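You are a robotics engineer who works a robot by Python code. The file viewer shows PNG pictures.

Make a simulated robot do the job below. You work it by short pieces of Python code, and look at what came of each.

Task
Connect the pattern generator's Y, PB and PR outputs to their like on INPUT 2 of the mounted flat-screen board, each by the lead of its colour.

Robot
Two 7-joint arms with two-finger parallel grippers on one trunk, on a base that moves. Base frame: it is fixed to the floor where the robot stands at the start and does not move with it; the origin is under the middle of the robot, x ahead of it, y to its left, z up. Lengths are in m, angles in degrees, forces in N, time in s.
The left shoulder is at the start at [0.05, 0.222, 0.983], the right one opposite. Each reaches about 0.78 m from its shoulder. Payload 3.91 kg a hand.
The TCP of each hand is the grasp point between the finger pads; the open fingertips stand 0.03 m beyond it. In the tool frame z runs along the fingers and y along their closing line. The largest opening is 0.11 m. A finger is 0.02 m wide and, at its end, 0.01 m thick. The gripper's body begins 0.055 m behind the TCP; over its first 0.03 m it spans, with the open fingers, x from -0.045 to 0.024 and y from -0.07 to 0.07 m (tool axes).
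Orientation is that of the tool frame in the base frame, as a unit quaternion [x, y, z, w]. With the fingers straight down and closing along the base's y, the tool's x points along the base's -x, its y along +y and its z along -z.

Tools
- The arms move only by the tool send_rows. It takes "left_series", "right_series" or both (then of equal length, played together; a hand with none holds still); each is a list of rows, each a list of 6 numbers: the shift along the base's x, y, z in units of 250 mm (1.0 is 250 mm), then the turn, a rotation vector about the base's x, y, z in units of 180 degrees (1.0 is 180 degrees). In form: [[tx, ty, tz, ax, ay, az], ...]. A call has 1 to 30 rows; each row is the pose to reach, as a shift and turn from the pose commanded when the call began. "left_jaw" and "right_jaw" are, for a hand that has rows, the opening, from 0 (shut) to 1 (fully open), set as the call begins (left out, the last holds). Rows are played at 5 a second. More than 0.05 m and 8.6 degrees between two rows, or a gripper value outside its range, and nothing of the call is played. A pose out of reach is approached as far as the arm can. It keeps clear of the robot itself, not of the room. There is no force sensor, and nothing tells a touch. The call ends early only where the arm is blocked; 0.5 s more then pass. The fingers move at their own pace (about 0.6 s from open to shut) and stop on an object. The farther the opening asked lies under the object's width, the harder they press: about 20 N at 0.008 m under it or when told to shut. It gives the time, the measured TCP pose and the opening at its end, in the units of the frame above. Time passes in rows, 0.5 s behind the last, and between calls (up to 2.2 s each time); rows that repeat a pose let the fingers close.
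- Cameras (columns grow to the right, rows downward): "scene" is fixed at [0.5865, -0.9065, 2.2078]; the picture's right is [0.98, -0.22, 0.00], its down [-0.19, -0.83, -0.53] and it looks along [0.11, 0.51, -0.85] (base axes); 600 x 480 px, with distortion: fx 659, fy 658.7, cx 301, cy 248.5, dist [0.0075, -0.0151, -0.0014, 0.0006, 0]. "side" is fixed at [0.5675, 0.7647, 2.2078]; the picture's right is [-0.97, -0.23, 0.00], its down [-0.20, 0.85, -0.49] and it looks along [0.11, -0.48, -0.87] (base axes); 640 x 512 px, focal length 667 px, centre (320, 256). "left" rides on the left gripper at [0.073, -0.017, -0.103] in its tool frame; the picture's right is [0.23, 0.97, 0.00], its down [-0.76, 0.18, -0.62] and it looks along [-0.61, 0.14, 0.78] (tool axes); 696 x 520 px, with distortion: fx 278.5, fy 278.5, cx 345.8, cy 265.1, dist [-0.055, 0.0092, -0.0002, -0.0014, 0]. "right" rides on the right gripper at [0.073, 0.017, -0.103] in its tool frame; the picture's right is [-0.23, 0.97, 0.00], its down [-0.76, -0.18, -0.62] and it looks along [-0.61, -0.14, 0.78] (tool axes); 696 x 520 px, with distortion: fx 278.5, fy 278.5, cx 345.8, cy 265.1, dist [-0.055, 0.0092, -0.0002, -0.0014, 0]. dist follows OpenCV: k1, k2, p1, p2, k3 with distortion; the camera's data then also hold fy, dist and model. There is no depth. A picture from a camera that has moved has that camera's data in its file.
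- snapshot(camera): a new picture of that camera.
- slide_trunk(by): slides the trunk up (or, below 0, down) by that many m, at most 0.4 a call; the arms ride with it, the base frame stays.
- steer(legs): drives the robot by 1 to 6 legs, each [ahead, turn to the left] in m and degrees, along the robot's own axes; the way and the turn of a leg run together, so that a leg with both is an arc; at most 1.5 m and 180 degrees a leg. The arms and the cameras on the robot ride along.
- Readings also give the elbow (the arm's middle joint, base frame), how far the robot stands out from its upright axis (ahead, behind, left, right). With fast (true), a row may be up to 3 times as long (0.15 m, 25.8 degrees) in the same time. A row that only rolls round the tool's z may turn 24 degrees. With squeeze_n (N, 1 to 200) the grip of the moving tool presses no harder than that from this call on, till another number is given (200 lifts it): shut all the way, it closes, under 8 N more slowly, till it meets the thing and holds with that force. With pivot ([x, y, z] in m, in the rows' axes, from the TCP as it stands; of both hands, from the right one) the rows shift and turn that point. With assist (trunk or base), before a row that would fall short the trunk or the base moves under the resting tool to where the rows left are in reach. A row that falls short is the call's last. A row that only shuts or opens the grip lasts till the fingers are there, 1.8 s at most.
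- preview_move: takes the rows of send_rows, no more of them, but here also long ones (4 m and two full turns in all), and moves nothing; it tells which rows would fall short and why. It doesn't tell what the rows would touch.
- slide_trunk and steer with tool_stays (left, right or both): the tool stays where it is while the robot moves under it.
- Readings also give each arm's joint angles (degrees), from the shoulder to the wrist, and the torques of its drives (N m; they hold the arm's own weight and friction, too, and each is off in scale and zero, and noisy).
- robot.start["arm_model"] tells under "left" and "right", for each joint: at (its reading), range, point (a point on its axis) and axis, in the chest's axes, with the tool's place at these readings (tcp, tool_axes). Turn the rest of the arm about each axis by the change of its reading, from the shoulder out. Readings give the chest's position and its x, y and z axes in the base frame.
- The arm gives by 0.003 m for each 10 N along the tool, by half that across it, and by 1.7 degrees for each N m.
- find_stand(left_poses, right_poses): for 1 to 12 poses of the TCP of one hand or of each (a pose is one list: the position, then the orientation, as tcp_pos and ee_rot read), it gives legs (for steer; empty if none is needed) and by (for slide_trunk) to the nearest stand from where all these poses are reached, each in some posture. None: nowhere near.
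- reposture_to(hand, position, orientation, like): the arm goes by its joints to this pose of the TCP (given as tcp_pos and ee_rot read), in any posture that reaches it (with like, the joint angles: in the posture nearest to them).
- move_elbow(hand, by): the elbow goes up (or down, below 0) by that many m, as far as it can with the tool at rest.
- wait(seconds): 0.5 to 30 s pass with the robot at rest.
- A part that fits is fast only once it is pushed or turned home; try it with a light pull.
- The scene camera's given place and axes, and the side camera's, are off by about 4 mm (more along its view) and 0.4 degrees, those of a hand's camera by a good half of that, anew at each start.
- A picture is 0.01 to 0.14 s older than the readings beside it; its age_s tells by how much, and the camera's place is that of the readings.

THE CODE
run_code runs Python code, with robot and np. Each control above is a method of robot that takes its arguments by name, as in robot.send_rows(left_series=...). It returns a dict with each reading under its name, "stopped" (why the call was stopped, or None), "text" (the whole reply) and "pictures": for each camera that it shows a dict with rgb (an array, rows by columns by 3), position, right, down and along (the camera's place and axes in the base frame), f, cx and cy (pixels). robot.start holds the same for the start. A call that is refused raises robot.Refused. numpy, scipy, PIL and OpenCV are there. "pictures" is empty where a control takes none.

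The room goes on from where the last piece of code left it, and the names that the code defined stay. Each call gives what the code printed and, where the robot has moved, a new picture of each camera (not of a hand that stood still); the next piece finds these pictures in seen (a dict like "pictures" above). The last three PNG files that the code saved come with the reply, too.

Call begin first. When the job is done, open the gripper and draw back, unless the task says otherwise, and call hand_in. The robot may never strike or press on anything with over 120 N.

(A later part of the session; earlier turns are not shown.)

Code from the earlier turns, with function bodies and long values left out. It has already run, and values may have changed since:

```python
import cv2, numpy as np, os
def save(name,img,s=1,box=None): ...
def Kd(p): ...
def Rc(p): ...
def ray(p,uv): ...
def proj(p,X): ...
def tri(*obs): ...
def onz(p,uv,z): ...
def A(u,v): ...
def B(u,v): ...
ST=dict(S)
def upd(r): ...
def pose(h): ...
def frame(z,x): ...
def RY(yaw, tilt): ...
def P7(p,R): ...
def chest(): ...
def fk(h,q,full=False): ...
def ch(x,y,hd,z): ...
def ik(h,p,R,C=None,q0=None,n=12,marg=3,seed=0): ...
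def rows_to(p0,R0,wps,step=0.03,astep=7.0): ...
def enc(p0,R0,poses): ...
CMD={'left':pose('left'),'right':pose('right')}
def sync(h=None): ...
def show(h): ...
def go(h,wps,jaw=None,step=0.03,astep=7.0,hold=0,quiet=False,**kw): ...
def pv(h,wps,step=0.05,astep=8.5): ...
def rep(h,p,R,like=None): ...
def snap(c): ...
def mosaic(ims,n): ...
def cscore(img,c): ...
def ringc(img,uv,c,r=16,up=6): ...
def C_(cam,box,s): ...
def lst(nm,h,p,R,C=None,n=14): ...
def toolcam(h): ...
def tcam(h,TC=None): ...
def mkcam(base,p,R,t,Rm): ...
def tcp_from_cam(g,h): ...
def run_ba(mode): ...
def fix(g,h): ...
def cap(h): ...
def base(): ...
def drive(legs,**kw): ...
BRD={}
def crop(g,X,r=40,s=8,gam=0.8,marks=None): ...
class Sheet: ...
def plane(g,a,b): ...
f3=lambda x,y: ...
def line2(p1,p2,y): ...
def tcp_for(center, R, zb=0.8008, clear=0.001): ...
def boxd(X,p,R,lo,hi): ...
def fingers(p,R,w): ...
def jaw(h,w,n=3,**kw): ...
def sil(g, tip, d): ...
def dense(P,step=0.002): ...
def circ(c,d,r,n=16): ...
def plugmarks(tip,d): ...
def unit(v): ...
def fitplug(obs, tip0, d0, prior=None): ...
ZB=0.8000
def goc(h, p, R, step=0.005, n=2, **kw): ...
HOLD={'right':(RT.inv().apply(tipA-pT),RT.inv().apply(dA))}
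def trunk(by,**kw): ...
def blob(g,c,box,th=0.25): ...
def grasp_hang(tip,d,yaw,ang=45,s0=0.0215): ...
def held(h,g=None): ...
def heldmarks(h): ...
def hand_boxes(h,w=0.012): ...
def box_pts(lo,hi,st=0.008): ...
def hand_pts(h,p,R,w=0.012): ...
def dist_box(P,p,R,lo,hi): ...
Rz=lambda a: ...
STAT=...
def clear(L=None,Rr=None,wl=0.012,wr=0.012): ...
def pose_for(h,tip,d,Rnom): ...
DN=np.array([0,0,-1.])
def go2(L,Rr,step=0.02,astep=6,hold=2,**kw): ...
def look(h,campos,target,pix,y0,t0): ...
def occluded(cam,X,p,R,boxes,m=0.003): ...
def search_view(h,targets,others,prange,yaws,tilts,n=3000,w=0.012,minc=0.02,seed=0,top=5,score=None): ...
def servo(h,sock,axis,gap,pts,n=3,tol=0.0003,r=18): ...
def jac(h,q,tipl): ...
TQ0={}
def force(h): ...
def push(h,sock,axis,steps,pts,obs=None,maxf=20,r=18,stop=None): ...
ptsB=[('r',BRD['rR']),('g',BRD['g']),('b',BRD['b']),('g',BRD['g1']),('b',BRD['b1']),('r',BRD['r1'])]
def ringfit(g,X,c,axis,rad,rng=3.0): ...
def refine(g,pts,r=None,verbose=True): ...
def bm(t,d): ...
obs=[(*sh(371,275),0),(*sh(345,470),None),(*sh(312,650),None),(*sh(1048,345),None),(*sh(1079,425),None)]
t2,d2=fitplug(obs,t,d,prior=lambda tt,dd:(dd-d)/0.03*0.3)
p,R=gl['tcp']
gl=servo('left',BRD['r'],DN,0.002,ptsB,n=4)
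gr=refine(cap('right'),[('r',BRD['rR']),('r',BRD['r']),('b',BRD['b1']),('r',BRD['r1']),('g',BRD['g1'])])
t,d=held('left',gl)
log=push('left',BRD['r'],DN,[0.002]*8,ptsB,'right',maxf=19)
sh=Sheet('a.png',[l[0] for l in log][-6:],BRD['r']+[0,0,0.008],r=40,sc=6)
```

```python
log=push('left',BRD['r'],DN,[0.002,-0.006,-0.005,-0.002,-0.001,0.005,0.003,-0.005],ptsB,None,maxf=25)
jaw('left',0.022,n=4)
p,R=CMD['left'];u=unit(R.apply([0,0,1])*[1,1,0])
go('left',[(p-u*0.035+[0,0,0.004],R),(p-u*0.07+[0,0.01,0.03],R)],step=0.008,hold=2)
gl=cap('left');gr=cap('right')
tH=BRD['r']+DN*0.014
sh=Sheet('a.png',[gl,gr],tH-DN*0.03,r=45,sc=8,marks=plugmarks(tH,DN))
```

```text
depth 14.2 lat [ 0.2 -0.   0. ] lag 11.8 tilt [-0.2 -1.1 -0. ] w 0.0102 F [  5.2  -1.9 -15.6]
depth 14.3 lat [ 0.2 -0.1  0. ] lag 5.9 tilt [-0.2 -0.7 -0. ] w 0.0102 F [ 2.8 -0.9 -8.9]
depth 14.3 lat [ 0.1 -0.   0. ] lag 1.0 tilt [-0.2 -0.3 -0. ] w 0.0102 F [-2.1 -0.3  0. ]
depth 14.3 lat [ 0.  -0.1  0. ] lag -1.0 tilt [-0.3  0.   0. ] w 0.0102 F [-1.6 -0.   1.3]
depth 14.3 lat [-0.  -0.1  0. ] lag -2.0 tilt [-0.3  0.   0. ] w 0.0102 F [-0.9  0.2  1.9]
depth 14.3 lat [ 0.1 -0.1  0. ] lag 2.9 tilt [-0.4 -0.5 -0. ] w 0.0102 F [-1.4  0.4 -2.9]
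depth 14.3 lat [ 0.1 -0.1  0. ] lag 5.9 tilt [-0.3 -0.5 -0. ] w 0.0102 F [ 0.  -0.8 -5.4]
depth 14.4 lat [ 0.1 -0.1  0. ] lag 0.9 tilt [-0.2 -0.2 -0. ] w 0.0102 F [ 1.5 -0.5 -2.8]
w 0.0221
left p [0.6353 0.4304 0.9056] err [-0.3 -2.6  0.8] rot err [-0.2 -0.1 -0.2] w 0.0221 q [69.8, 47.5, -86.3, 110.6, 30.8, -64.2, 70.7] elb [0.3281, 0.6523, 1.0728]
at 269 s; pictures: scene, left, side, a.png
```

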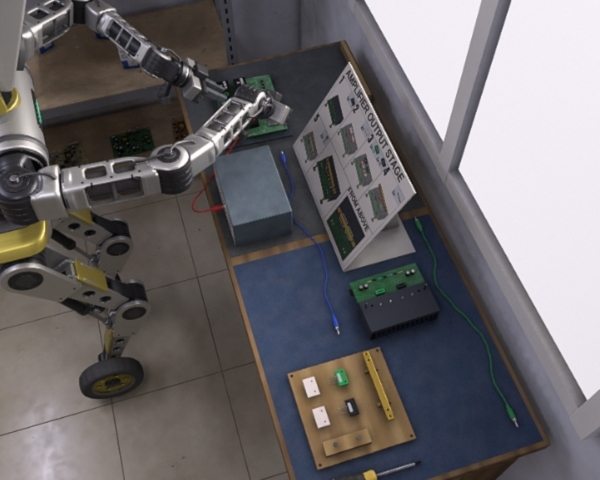

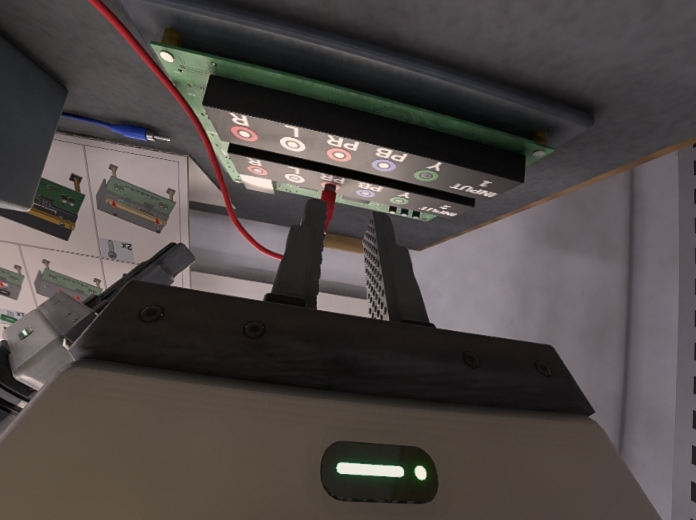

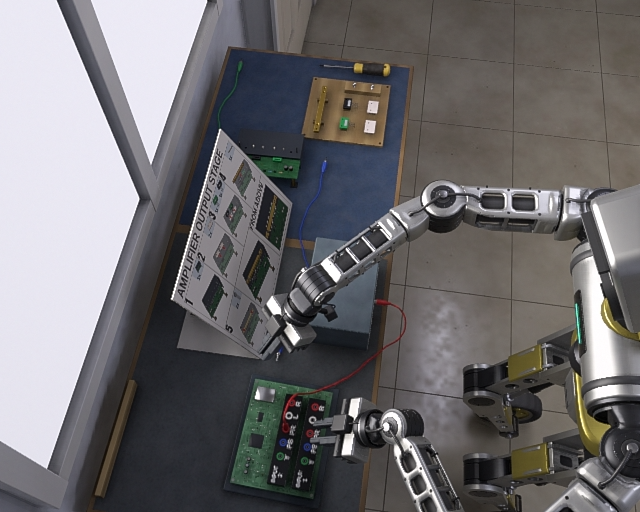

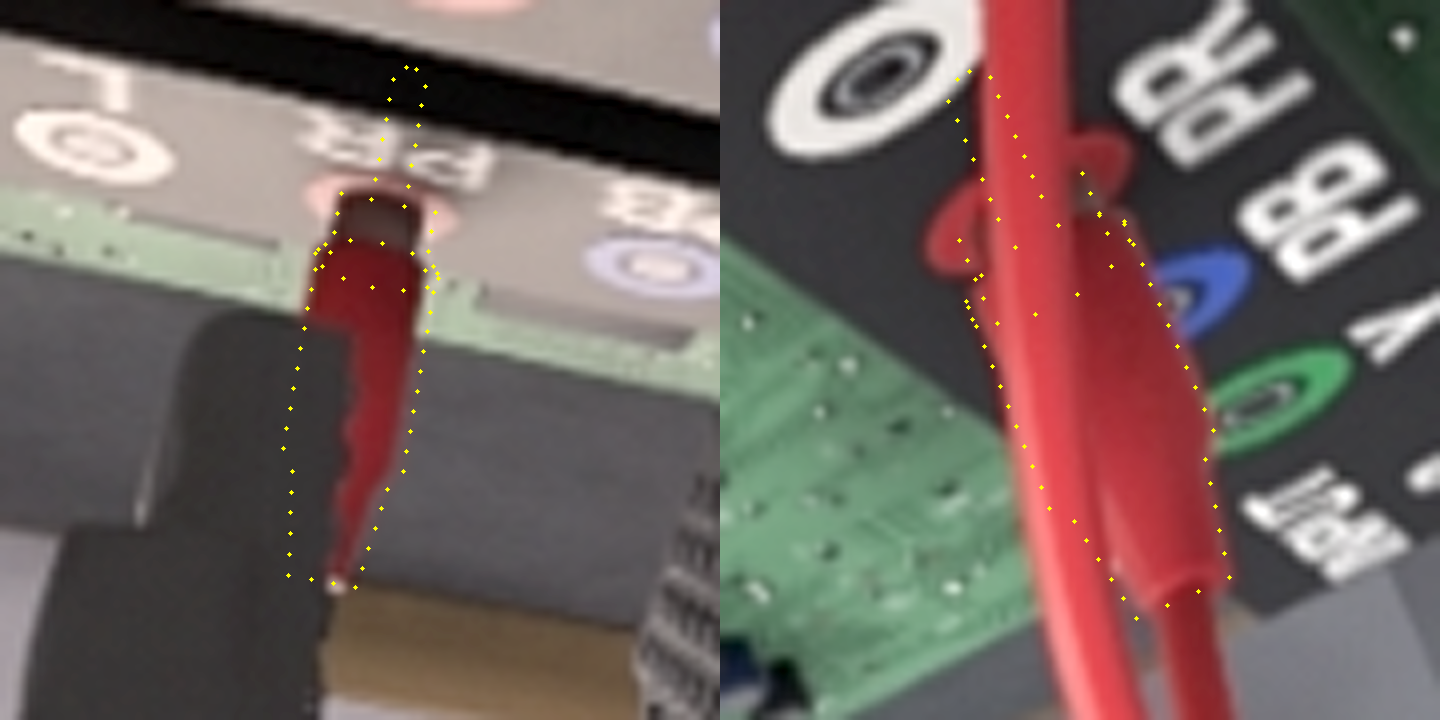

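```python
def park():
    b=base();Rb=Rz(b[2]);c=np.array([b[0],b[1],0])
    return (c+Rb.apply([0.42,0.26,1.13]),RY(b[2]-10,40)),(c+Rb.apply([0.42,-0.22,1.13]),RY(b[2]+10,35))
L,Rr=park()
go('right',[([0.76,0.25,0.98],RY(42,38)),([0.62,0.10,1.08],RY(25,35))],quiet=True)
go('left',([0.60,0.45,0.98],RY(2,45)),quiet=True)
go2(L,Rr,step=0.03,left_jaw=1.0,right_jaw=0.4)
def drive_to(x,y,hd,reverse=False):
    b=base();dx,dy=x-b[0],y-b[1];a=np.degrees(np.arctan2(dy,dx));D=np.hypot(dx,dy)
    if reverse: a+=180;D=-D
    w=lambda v:(v+180)%360-180
    drive([[0,w(a-b[2])]]);drive([[D,0]]);drive([[0,w(hd-base()[2])]])
drive_to(0.26,-0.18,6)
show('left');show('right')
```

```text
left p [0.5117 0.5048 1.1303] err [-1.2 -1.8  0.3] rot err [-0.1 -0.1  0. ] w 0.1098 q [92.5, 73.9, -64.1, 130.3, 79.9, -83.4, 46.3] elb [0.2138, 0.7138, 1.1692]
right p [0.5715 0.03   1.1309] err [-1.1 -0.3  0.9] rot err [0.1 0.3 0. ] w 0.0442 q [120.9, 65.5, -94.7, 127.7, 86.8, -79.5, 53.9] elb [0.3597, -0.2619, 1.2264]
base [  0.128   0.197 -70.871] [0.1316, 0.1989, -70.8] [0.1283, 0.1974, 1.1551]
base [  0.262  -0.191 -70.858] [0.2635, -0.1939, -71.3] [0.2625, -0.1906, 1.1547]
base [ 0.261 -0.191  6.235] [0.2603, -0.1923, 6.4] [0.2608, -0.1914, 1.1538]
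left p [0.6486 0.1108 1.1313] err [0. 0. 0.] rot err [0. 0. 0.] w 0.1098 q [92.3, 74.0, -64.0, 130.6, 79.9, -83.4, 46.5] elb [0.3541, 0.3263, 1.1661]
right p [ 0.7029 -0.3637  1.1298] err [0. 0. 0.] rot err [0. 0. 0.] w 0.0442 q [120.7, 65.5, -94.5, 127.7, 86.7, -79.5, 53.9] elb [0.4858, -0.6554, 1.2233]
at 285 s; pictures: scene, right, left, side
```

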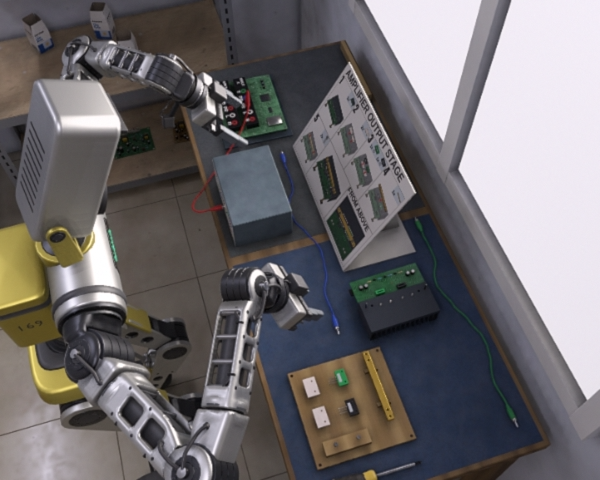

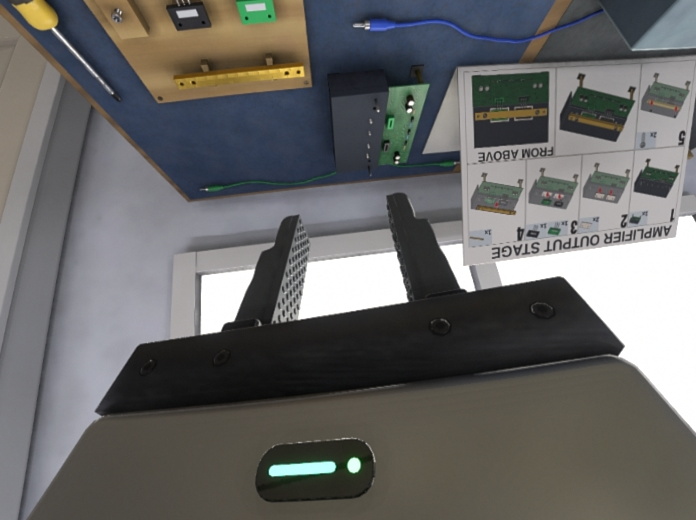

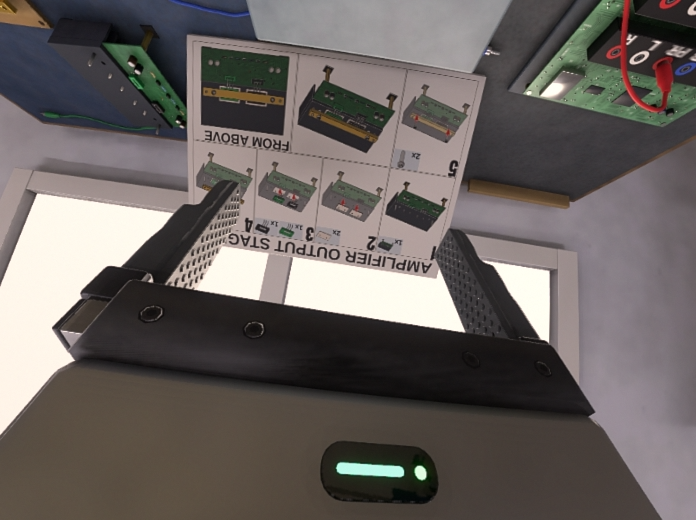

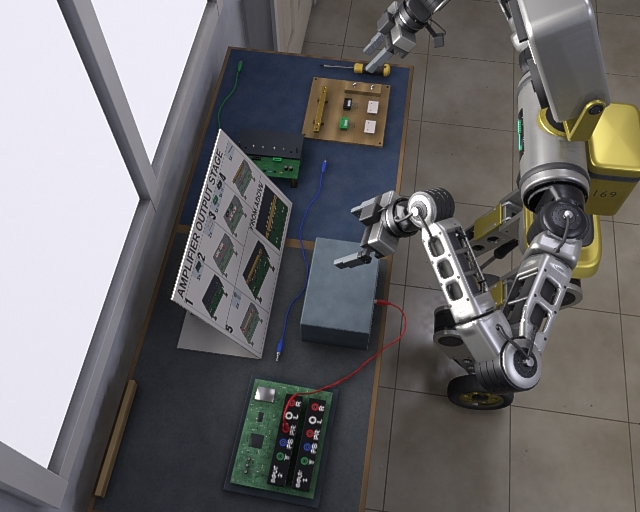

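```python
del STAT['cable']
Q=[]
wps=[(np.array([0.785,-0.28,0.90]),RY(15,12)),(np.array([0.79,-0.275,0.89]),RY(-40,12)),(np.array([0.795,-0.265,0.88]),RY(-86,12))]
pv('right',wps)
for P in wps:
    clear(None,P,0.11,0.044)
    r=go('right',P,hold=2)
    if r['stopped']: break
    Q.append(cap('right'))
sh=Sheet('a.png',Q,[0.80,-0.278,0.806],r=60,sc=4)
```

```text
every row is in reach
{'hands': 0.284, 'Ramp': 0.045}
right p [ 0.7849 -0.2803  0.9009] err [-0.1 -0.3  0.9] rot err [0.  0.1 0. ] w 0.0442 q [92.2, 34.7, -106.1, 92.9, 81.4, -67.4, 52.1] elb [0.6061, -0.5299, 1.1632]
{'hands': 0.233, 'Ramp': 0.026}
right p [ 0.7913 -0.2754  0.8906] err [ 1.3 -0.4  0.6] rot err [ 0.2  0.2 -0.1] w 0.0442 q [90.9, 26.4, -106.9, 85.0, 80.6, -76.9, 107.5] elb [0.6219, -0.4906, 1.1565]
{'hands': 0.227, 'Rbench': 0.049, 'Ramp': 0.016}
right p [ 0.7938 -0.2643  0.8804] err [-1.2  0.7  0.4] rot err [ 0.1  0.1 -0.1] w 0.0442 q [88.6, 18.8, -105.8, 71.5, 87.4, -84.0, 146.1] elb [0.6298, -0.4519, 1.1448]
at 292 s; pictures: scene, right, side, a.png
```

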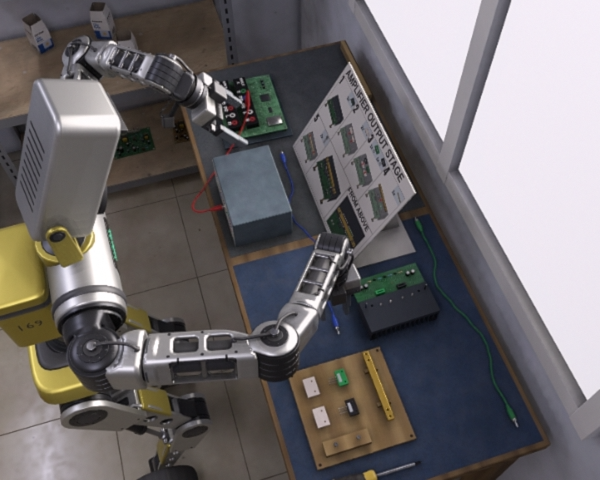

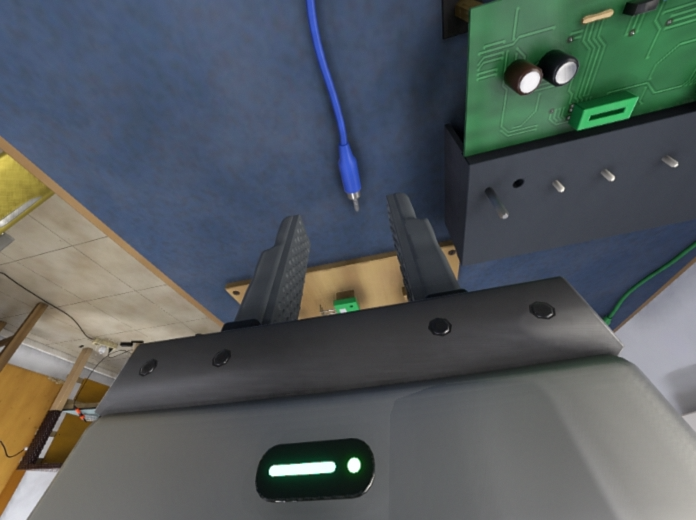

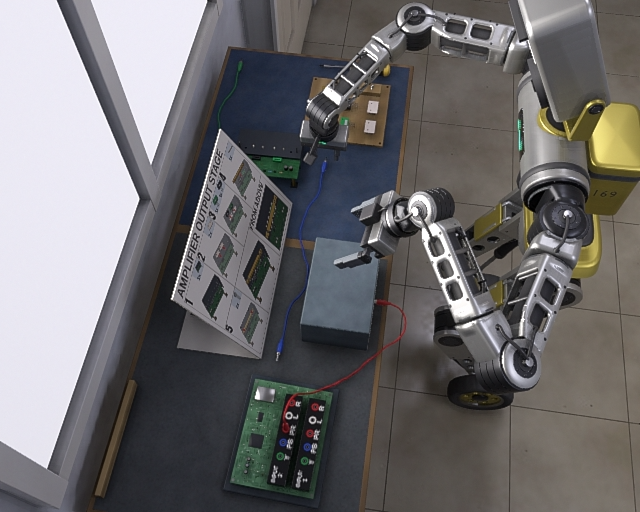

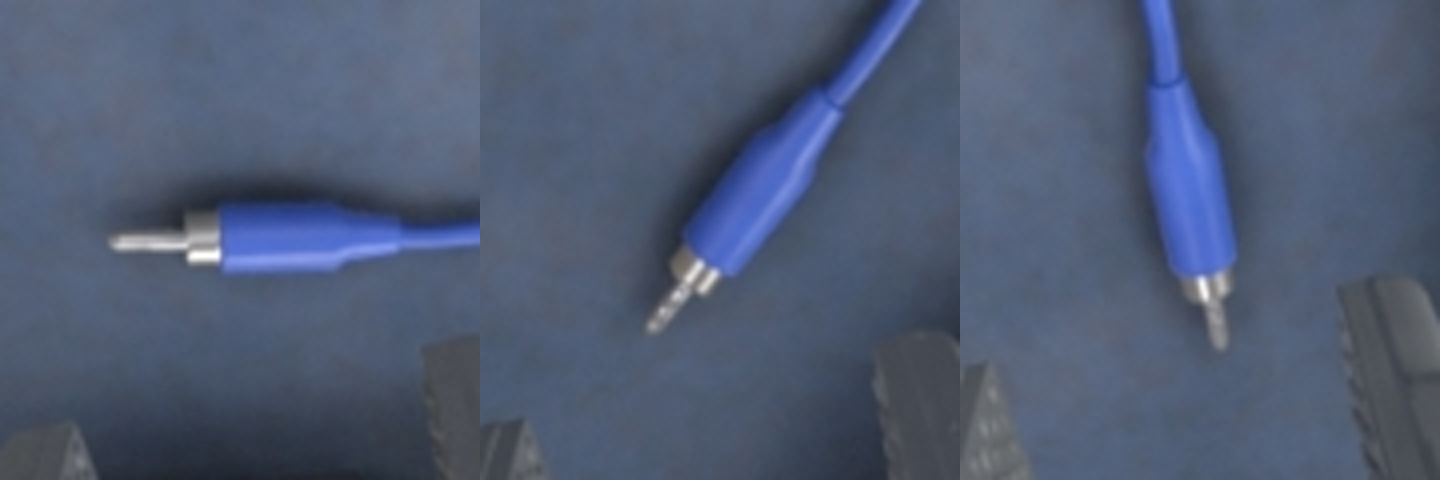

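```python
obs=[(*sh(110,242),0),(*sh(649,334),0),(*sh(1220,351),0),(*sh(221,239),0.020),(*sh(401,234),0.052),(*sh(330,237),None),(*sh(779,163),None),(*sh(1181,155),None),(*sh(833,97),None),(*sh(1166,80),None)]
tipA,dA=fitplug(obs,np.array([0.80,-0.305,0.806]),unit([0.05,-1,0]));print(tipA,dA)
sh=Sheet('a.png',Q,tipA-dA*0.026,r=60,sc=4,marks=plugmarks(tipA,dA))
yaw=np.degrees(np.arctan2(dA[1],dA[0]));Rg=RY(yaw,12)
cen=tipA-dA*0.032;cen[2]=ZB+0.0058
pg,chord=tcp_for(cen,Rg,ZB,0.0007);print(yaw,pg,chord);clear(None,(pg,Rg),0.11,0.028)
def bench_grasp(pg,Rg,tipA,dA):
    go('right',(pg+[0,0,0.03],Rg),jaw=0.028/0.11,hold=2)
    goc('right',pg+[0,0,0.004],Rg)
    go('right',(CMD['right'][0]-[0,0,0.0043],Rg),hold=2)
    G=[cap('right')];print(G[0]['tcp'][0]-pg)
    jaw('right',0,n=6,squeeze_n=10);jaw('right',0,n=4,squeeze_n=200);G.append(cap('right'))
    go('right',(CMD['right'][0]+[0,0,0.03],Rg),step=0.01,hold=2);G.append(cap('right'))
    pT,RT=G[1]['tcp'];HOLD['right']=(RT.inv().apply(tipA-pT),RT.inv().apply(dA));HOLD['right'][0][1]=0;print(HOLD['right'])
    return G
```

```text
resid px [ 0.1  0.1 -1.   0.1  0.6 -0.3  0.5  0.1 -0.   0.4 -0.   0.2 -0.2  0.6 -0.1]
[ 0.8001 -0.3011  0.8063] [ 0.0284 -0.9996  0.0047]
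-88.37161288680683 [ 0.799  -0.2635  0.8321] 0.02044681189730059
{'hands': 0.233, 'Rbench': 0.001, 'Ramp': 0.014}
at 292 s; pictures: a.png
```

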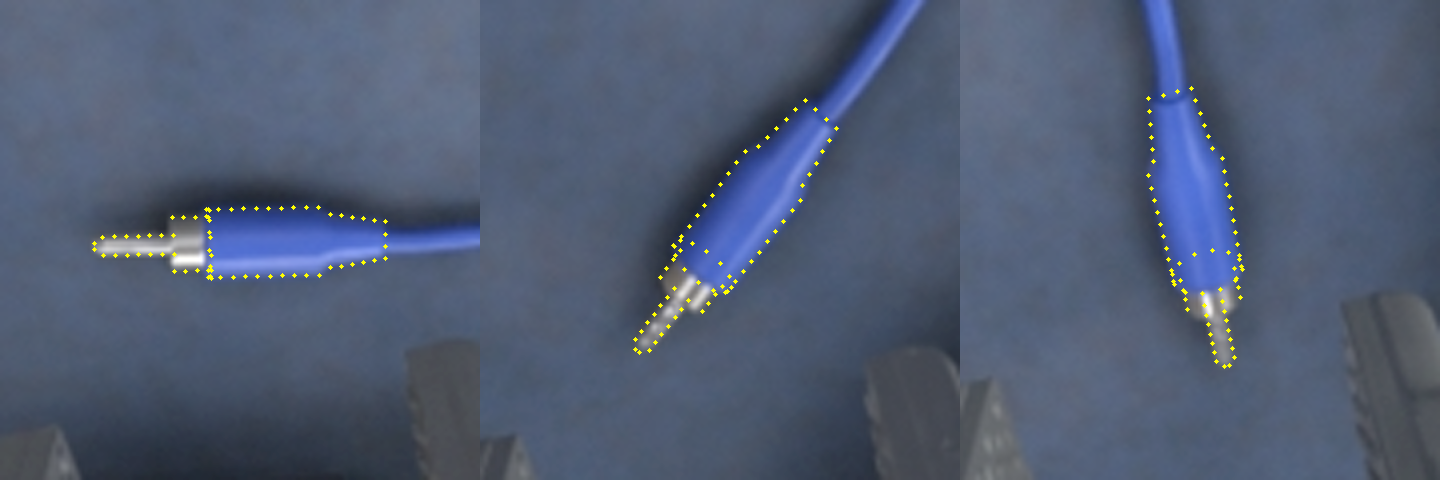

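```python
G=bench_grasp(pg,Rg,tipA,dA)
sh=Sheet('a.png',G,lambda g:g['tcp'][0]+g['tcp'][1].apply([0,0,0.025]),r=40,sc=6,marks=heldmarks('right'))
```

```text
right p [ 0.7989 -0.2642  0.8618] err [-0.1 -0.7 -0.3] rot err [0.1 0.2 0.1] w 0.0284 q [86.4, 17.4, -105.9, 68.1, 86.6, -82.9, 146.5] elb [0.6289, -0.445, 1.1349]
right p [ 0.798  -0.2637  0.8362] err [-1.   0.3 -0.1] rot err [0.1 0.2 0.1] w 0.0284 q [83.4, 16.6, -106.4, 66.2, 84.8, -80.6, 146.3] elb [0.6291, -0.4398, 1.1152]
right p [ 0.7983 -0.2643  0.8322] err [-0.7 -0.3  0.2] rot err [0.1 0.2 0.1] w 0.0284 q [83.0, 16.4, -106.5, 65.5, 84.6, -80.2, 146.0] elb [0.6292, -0.4376, 1.1127]
[-0.0011 -0.0001  0.0002]
w 0.0109
w 0.0106
right p [ 0.7979 -0.2635  0.8624] err [-1.1  0.5  0.4] rot err [ 0.2  0.1 -0.1] w 0.0106 q [85.8, 17.7, -104.7, 68.3, 85.6, -83.6, 146.9] elb [0.6292, -0.4443, 1.1295]
(array([-0.0315,  0.    ,  0.0329]), array([-0.98  ,  0.0029,  0.199 ]))
at 300 s; pictures: scene, right, side, a.png
```

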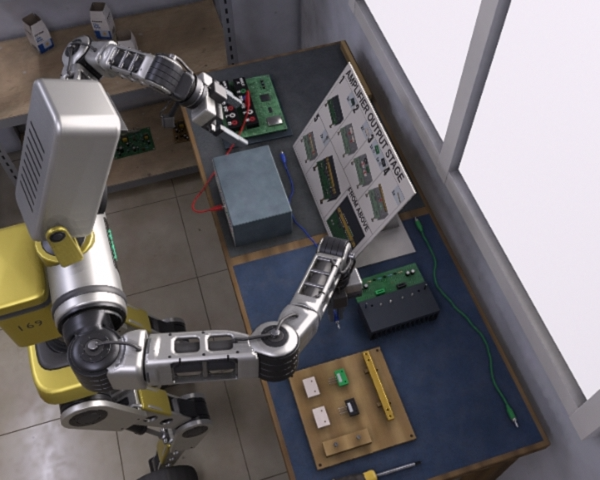

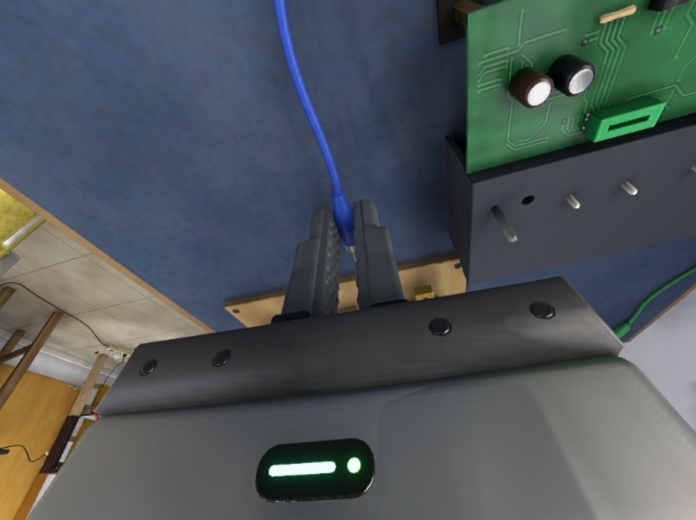

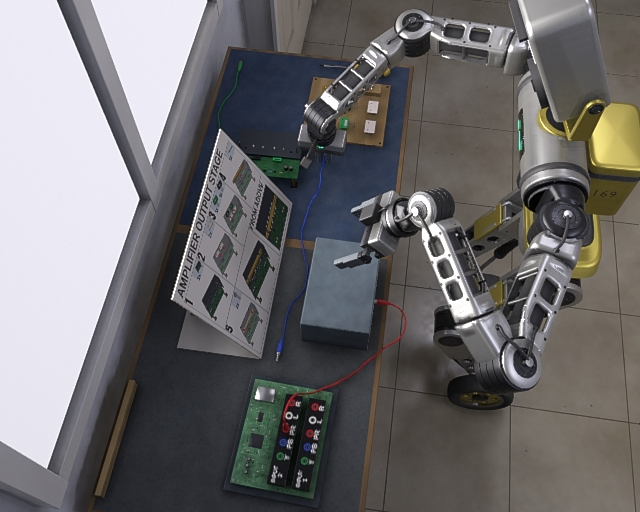

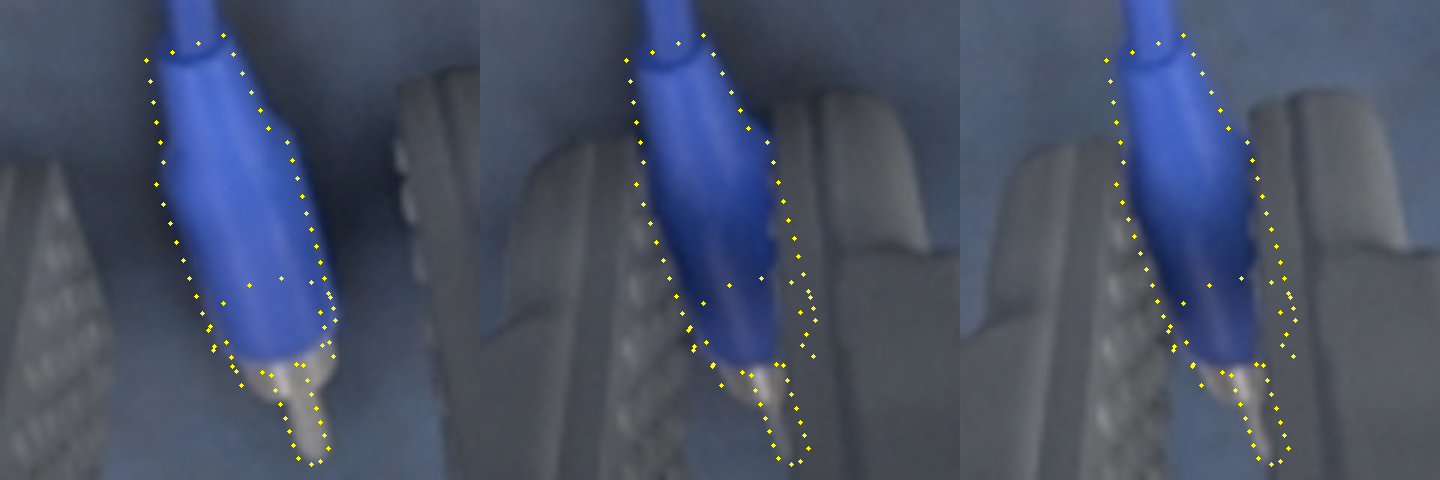

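```python
wps=[(np.array([0.795,-0.30,0.97]),RY(-70,25)),(np.array([0.81,-0.33,1.12]),RY(-45,48)),(np.array([0.81,-0.31,1.25]),RY(-20,72))]
wps2=[(np.array([0.79,-0.25,1.38]),RY(0,90)),(np.array([0.75,-0.19,1.48]),RY(12,100))]
pv('right',wps+wps2)
go('right',wps,step=0.012,astep=4,hold=2)
```

```text
every row is in reach
right p [ 0.8095 -0.3115  1.2505] err [-0.5 -1.5  0.5] rot err [ 0.1 -0.1 -0.3] w 0.0106 q [133.9, 30.7, -111.6, 108.4, 54.5, -91.9, 98.3] elb [0.5466, -0.5188, 1.3343]
at 308 s; pictures: scene, right, side
```

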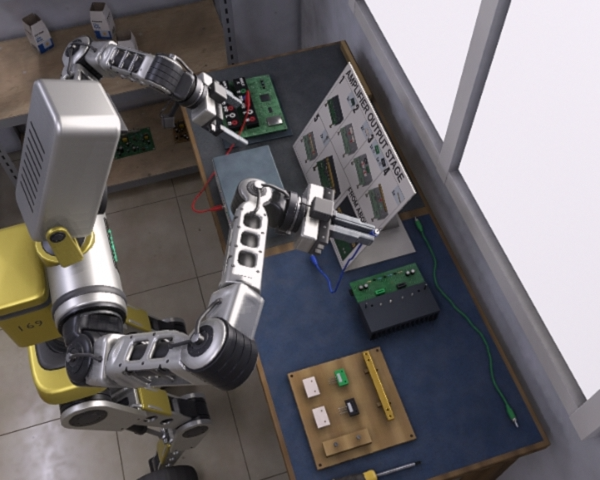

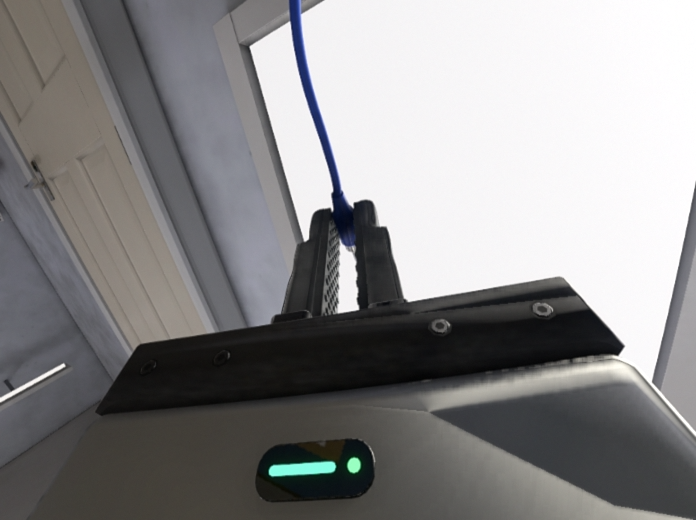

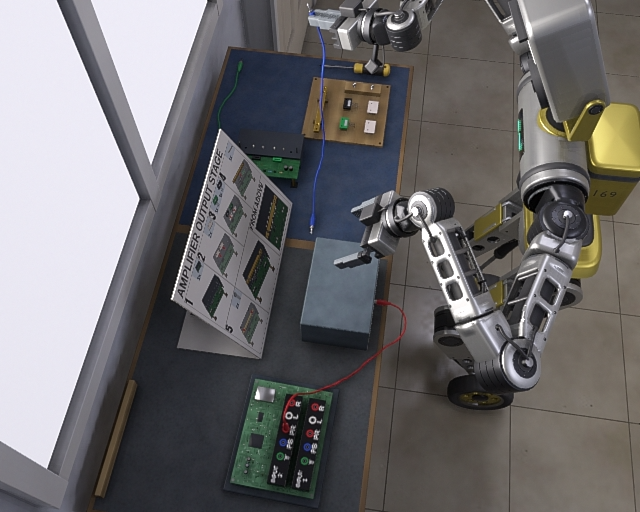

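```python
wps2=[(np.array([0.78,-0.25,1.38]),RY(0,90)),(np.array([0.73,-0.20,1.48]),RY(12,100))]
go('right',wps2,step=0.01,astep=4,hold=2)
def hang_guess():
    t,d=held('right');return t-d*0.052+np.array([0.002,0,-0.524])
Xb=hang_guess();print(Xb)
def hang_views(Xb,yaws=(-60,-28,5)):
    Q=[]
    for i,yaw in enumerate(yaws):
        R=RY(yaw,45);p=Xb-R.apply([0,0,0.02])-0.05*np.array([np.cos(np.radians(yaw)),np.sin(np.radians(yaw)),0])
        clear((p,R),None,0.11)
        if i==0:
            go('left',(p+[-0.02,0.04,0.05],R),quiet=True)
        r=go('left',(p,R),hold=2)
        if r['stopped']: break
        upd(robot.wait(seconds=15 if i==0 else 3));Q.append(cap('left'))
    return Q
Q=hang_views(Xb)
sh=Sheet('a.png',Q,Xb-[0,0,0.006],r=60,sc=4)
```

```text
right p [ 0.731  -0.1999  1.4804] err [1.  0.1 0.4] rot err [-0.1  0.1  0.2] w 0.0106 q [148.1, 28.9, -97.2, 102.5, 47.4, -68.1, 83.2] elb [0.4958, -0.5175, 1.3846]
[ 0.7581 -0.1946  0.9411]
{'hands': 0.245, 'Lgen': 0.048}
left p [ 0.7287 -0.138   0.9545] err [ 2.7  1.1 -0.7] rot err [-0.2 -0.  -0.1] w 0.1098 q [70.3, 36.6, -78.6, 106.4, 73.5, -48.6, 1.8] elb [0.5054, 0.2201, 1.0738]
{'hands': 0.21}
left p [ 0.703  -0.1634  0.9535] err [ 1.6  1.1 -1.7] rot err [-0.2 -0.  -0. ] w 0.1098 q [66.1, 27.0, -79.2, 118.9, 34.3, -72.8, 56.6] elb [0.5248, 0.181, 1.0466]
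{'hands': 0.206}
left p [ 0.6954 -0.199   0.9546] err [ 1.2  1.2 -0.6] rot err [-0.1  0.   0.2] w 0.1098 q [63.8, 4.9, -80.7, 108.7, 20.3, -105.2, 85.3] elb [0.5572, 0.0743, 1.0256]
at 343 s; pictures: scene, right, left, side, a.png
```

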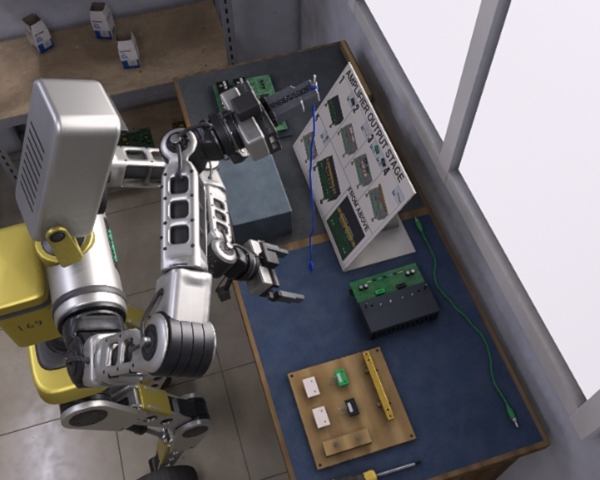

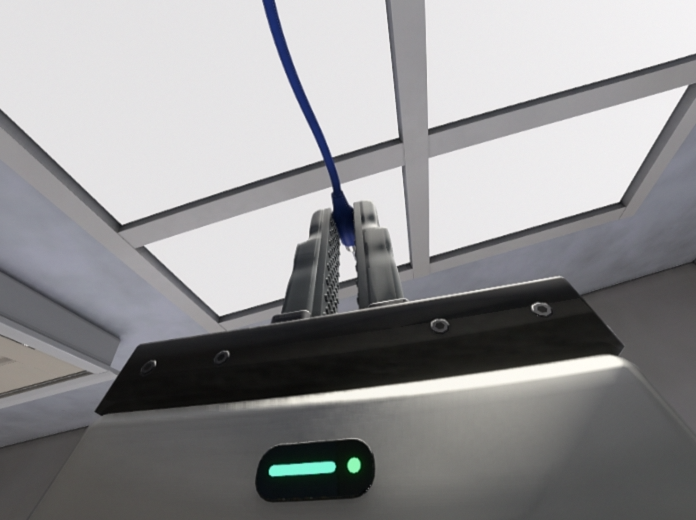

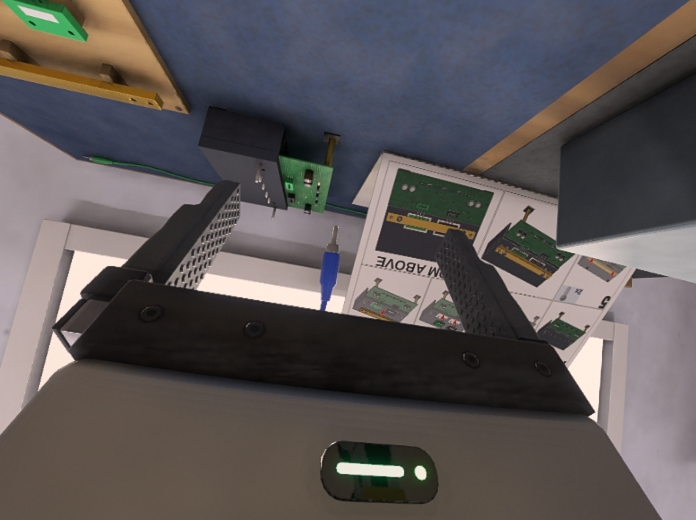

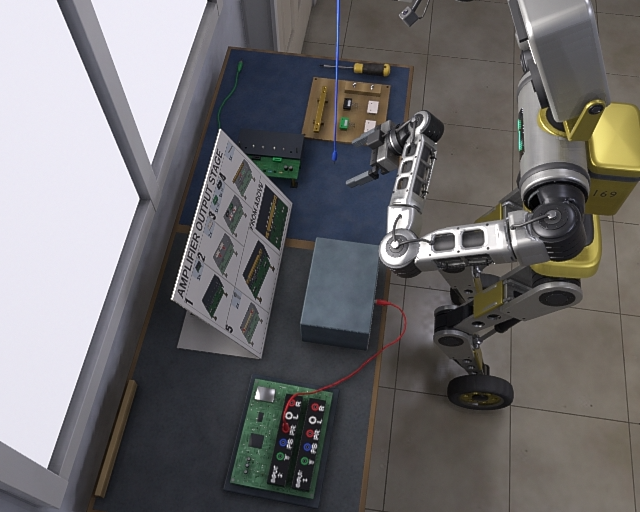

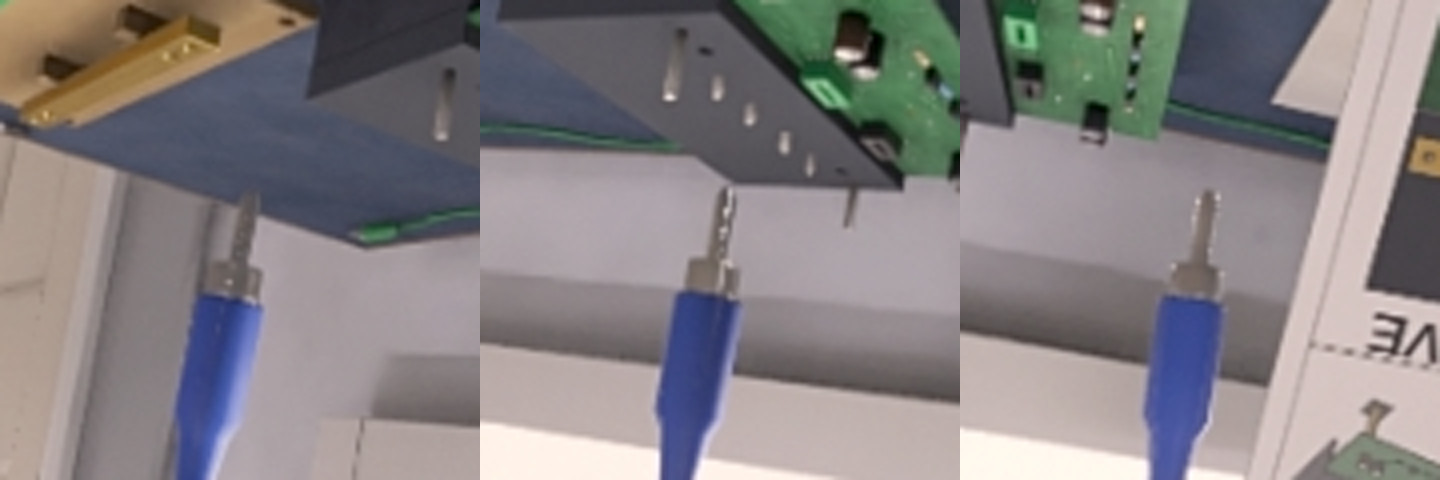

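```python
obs=[(*sh(252,192),0),(*sh(727,186),0),(*sh(1209,190),0),(*sh(229,300),0.020),(*sh(710,297),0.020),(*sh(1191,300),0.020),(*sh(209,415),None),(*sh(690,412),None),(*sh(1177,418),None),(*sh(195,472),None),(*sh(679,472),None),(*sh(1168,472),None)]
tipB,dB=fitplug(obs,Xb-[0,0,0.015],np.array([0,0,-1.]));print(tipB,dB)
sh=Sheet('a.png',Q,tipB-dB*0.026,r=60,sc=4,marks=plugmarks(tipB,dB))
pB,RB=grasp_hang(tipB,dB,-20,s0=0.0222);u=unit(RB.apply([0,0,1])*[1,1,0])
go('left',(pB-u*0.05,RB),jaw=0.05/0.11)
goc('left',pB,RB,step=0.01)
upd(robot.wait(seconds=1.5));g=cap('left');print(g['tcp'][0]-pB)
sh2=Sheet('b.png',[g],tipB-dB*0.026,r=80,sc=5,marks=plugmarks(tipB,dB))
```

```text
resid px [-0.1 -0.5  0.5  0.3 -0.4 -0.6  0.1  0.2  0.   0.5  0.2  0.1 -0.6  0.2 -0.4  0.   0.4 -0. ]
[ 0.7584 -0.1953  0.9254] [ 0.0467 -0.0254 -0.9986]
left p [ 0.6953 -0.1712  0.9724] err [-1.   0.7 -1.6] rot err [-0.3 -0.2 -0.1] w 0.0497 q [66.2, 22.8, -78.8, 121.3, 27.6, -82.1, 66.6] elb [0.5387, 0.16, 1.0421]
left p [ 0.7444 -0.1892  0.9737] err [ 2.   1.  -1.1] rot err [-0.3 -0.2  0.1] w 0.0497 q [67.6, 17.9, -77.4, 109.3, 29.5, -76.8, 61.9] elb [0.5456, 0.1358, 1.0483]
[ 0.0009 -0.0003 -0.0001]
at 348 s; pictures: scene, left, side, a.png, b.png
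```

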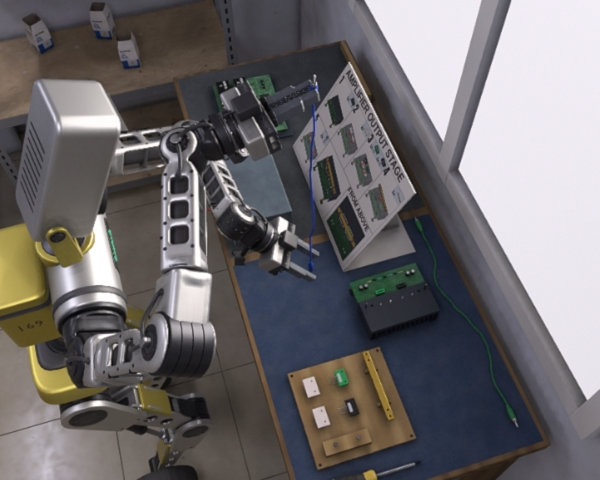

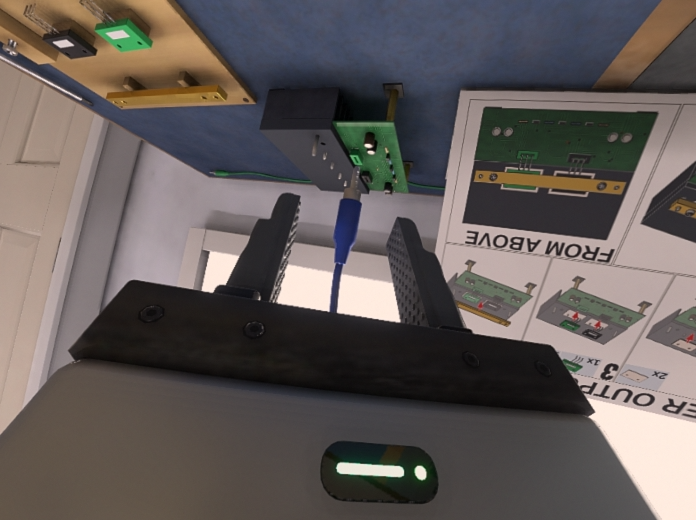

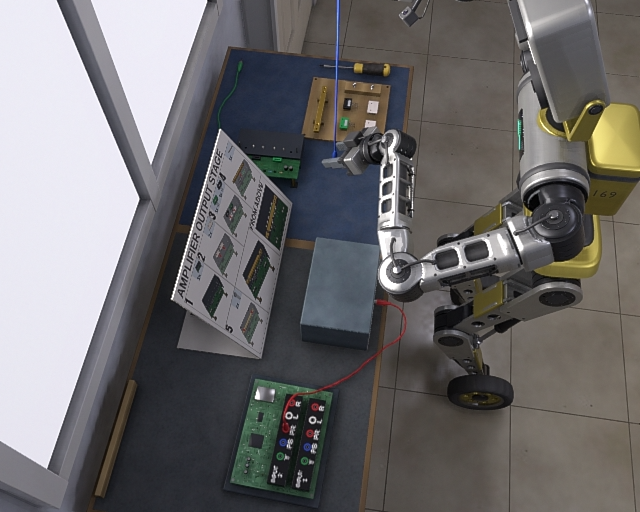

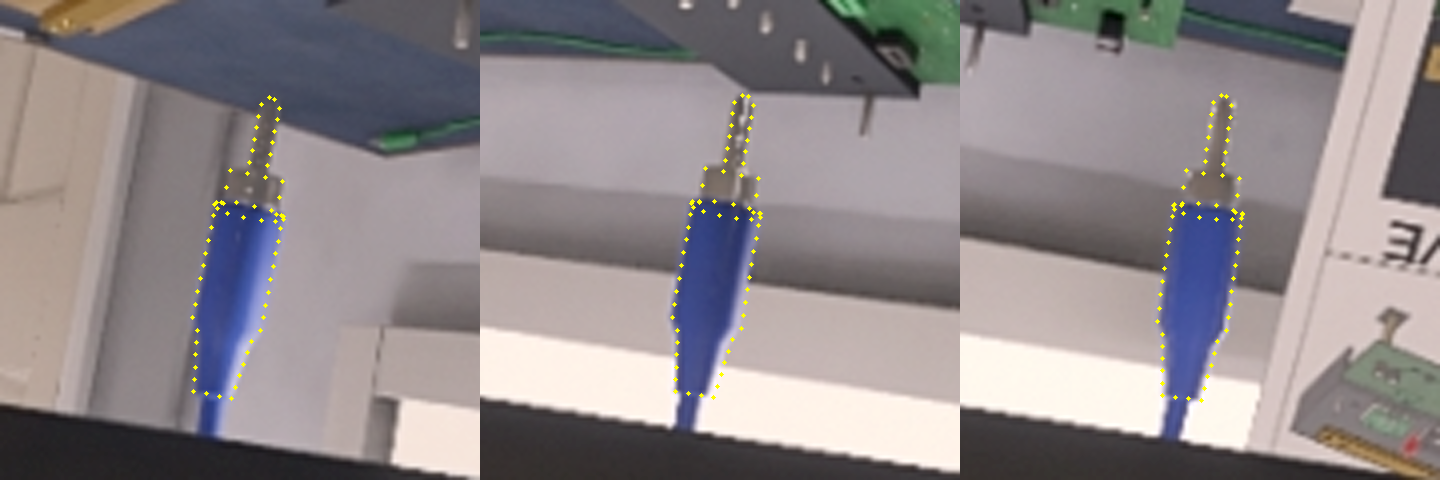

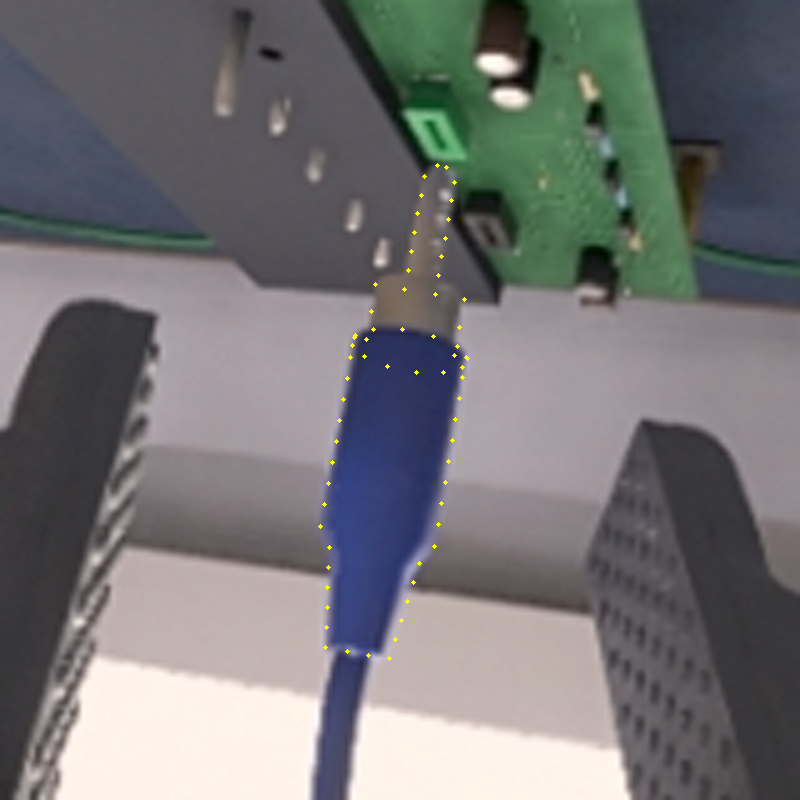

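```python
def close_left(tipB,dB):
    jaw('left',0.02);jaw('left',0,n=6,squeeze_n=10);jaw('left',0,n=4,squeeze_n=200)
    gB=cap('left');pT,RT=gB['tcp'];HOLD['left']=(RT.inv().apply(tipB-pT),RT.inv().apply(dB));HOLD['left'][0][1]=0;print(HOLD['left']);return gB
gB=close_left(tipB,dB)
t,d=held('left',gB);sh2=Sheet('b.png',[gB],t-d*0.026,r=60,sc=6,marks=plugmarks(t,d))
def to_carry():
    b=base();Rb=Rz(b[2]);c=np.array([b[0],b[1],0])
    p,R=CMD['right'];go('right',(p+[0,-0.05,-0.04],RY(15,95)),step=0.015,quiet=True)
    go('left',(c+Rb.apply([0.48,0.14,1.17]),RY(b[2]-22,45)),step=0.015)
    wps=[(c+Rb.apply([0.49,-0.15,1.32]),RY(b[2]+12,70)),(c+Rb.apply([0.48,-0.12,1.21]),RY(b[2]+22,45))]
    go('right',wps,step=0.015,astep=4,hold=2)
to_carry()
```

```text
w 0.0197
w 0.0104
w 0.0098
(array([0.0255, 0.    , 0.0444]), array([0.7114, 0.0053, 0.7028]))
left p [0.7237 0.0006 1.1685] err [ 0.1  1.1 -1.5] rot err [ 0.1 -0.1  0.1] w 0.0098 q [86.0, 45.2, -53.8, 117.1, 69.4, -89.8, 43.3] elb [0.4874, 0.2581, 1.1492]
right p [ 0.7524 -0.2587  1.2098] err [ 0.5  0.3 -0.2] rot err [-0.2 -0.  -0.2] w 0.0106 q [133.9, 45.1, -104.5, 111.5, 92.1, -63.2, 48.6] elb [0.5203, -0.5831, 1.3069]
at 362 s; pictures: scene, right, left, side, b.png
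```

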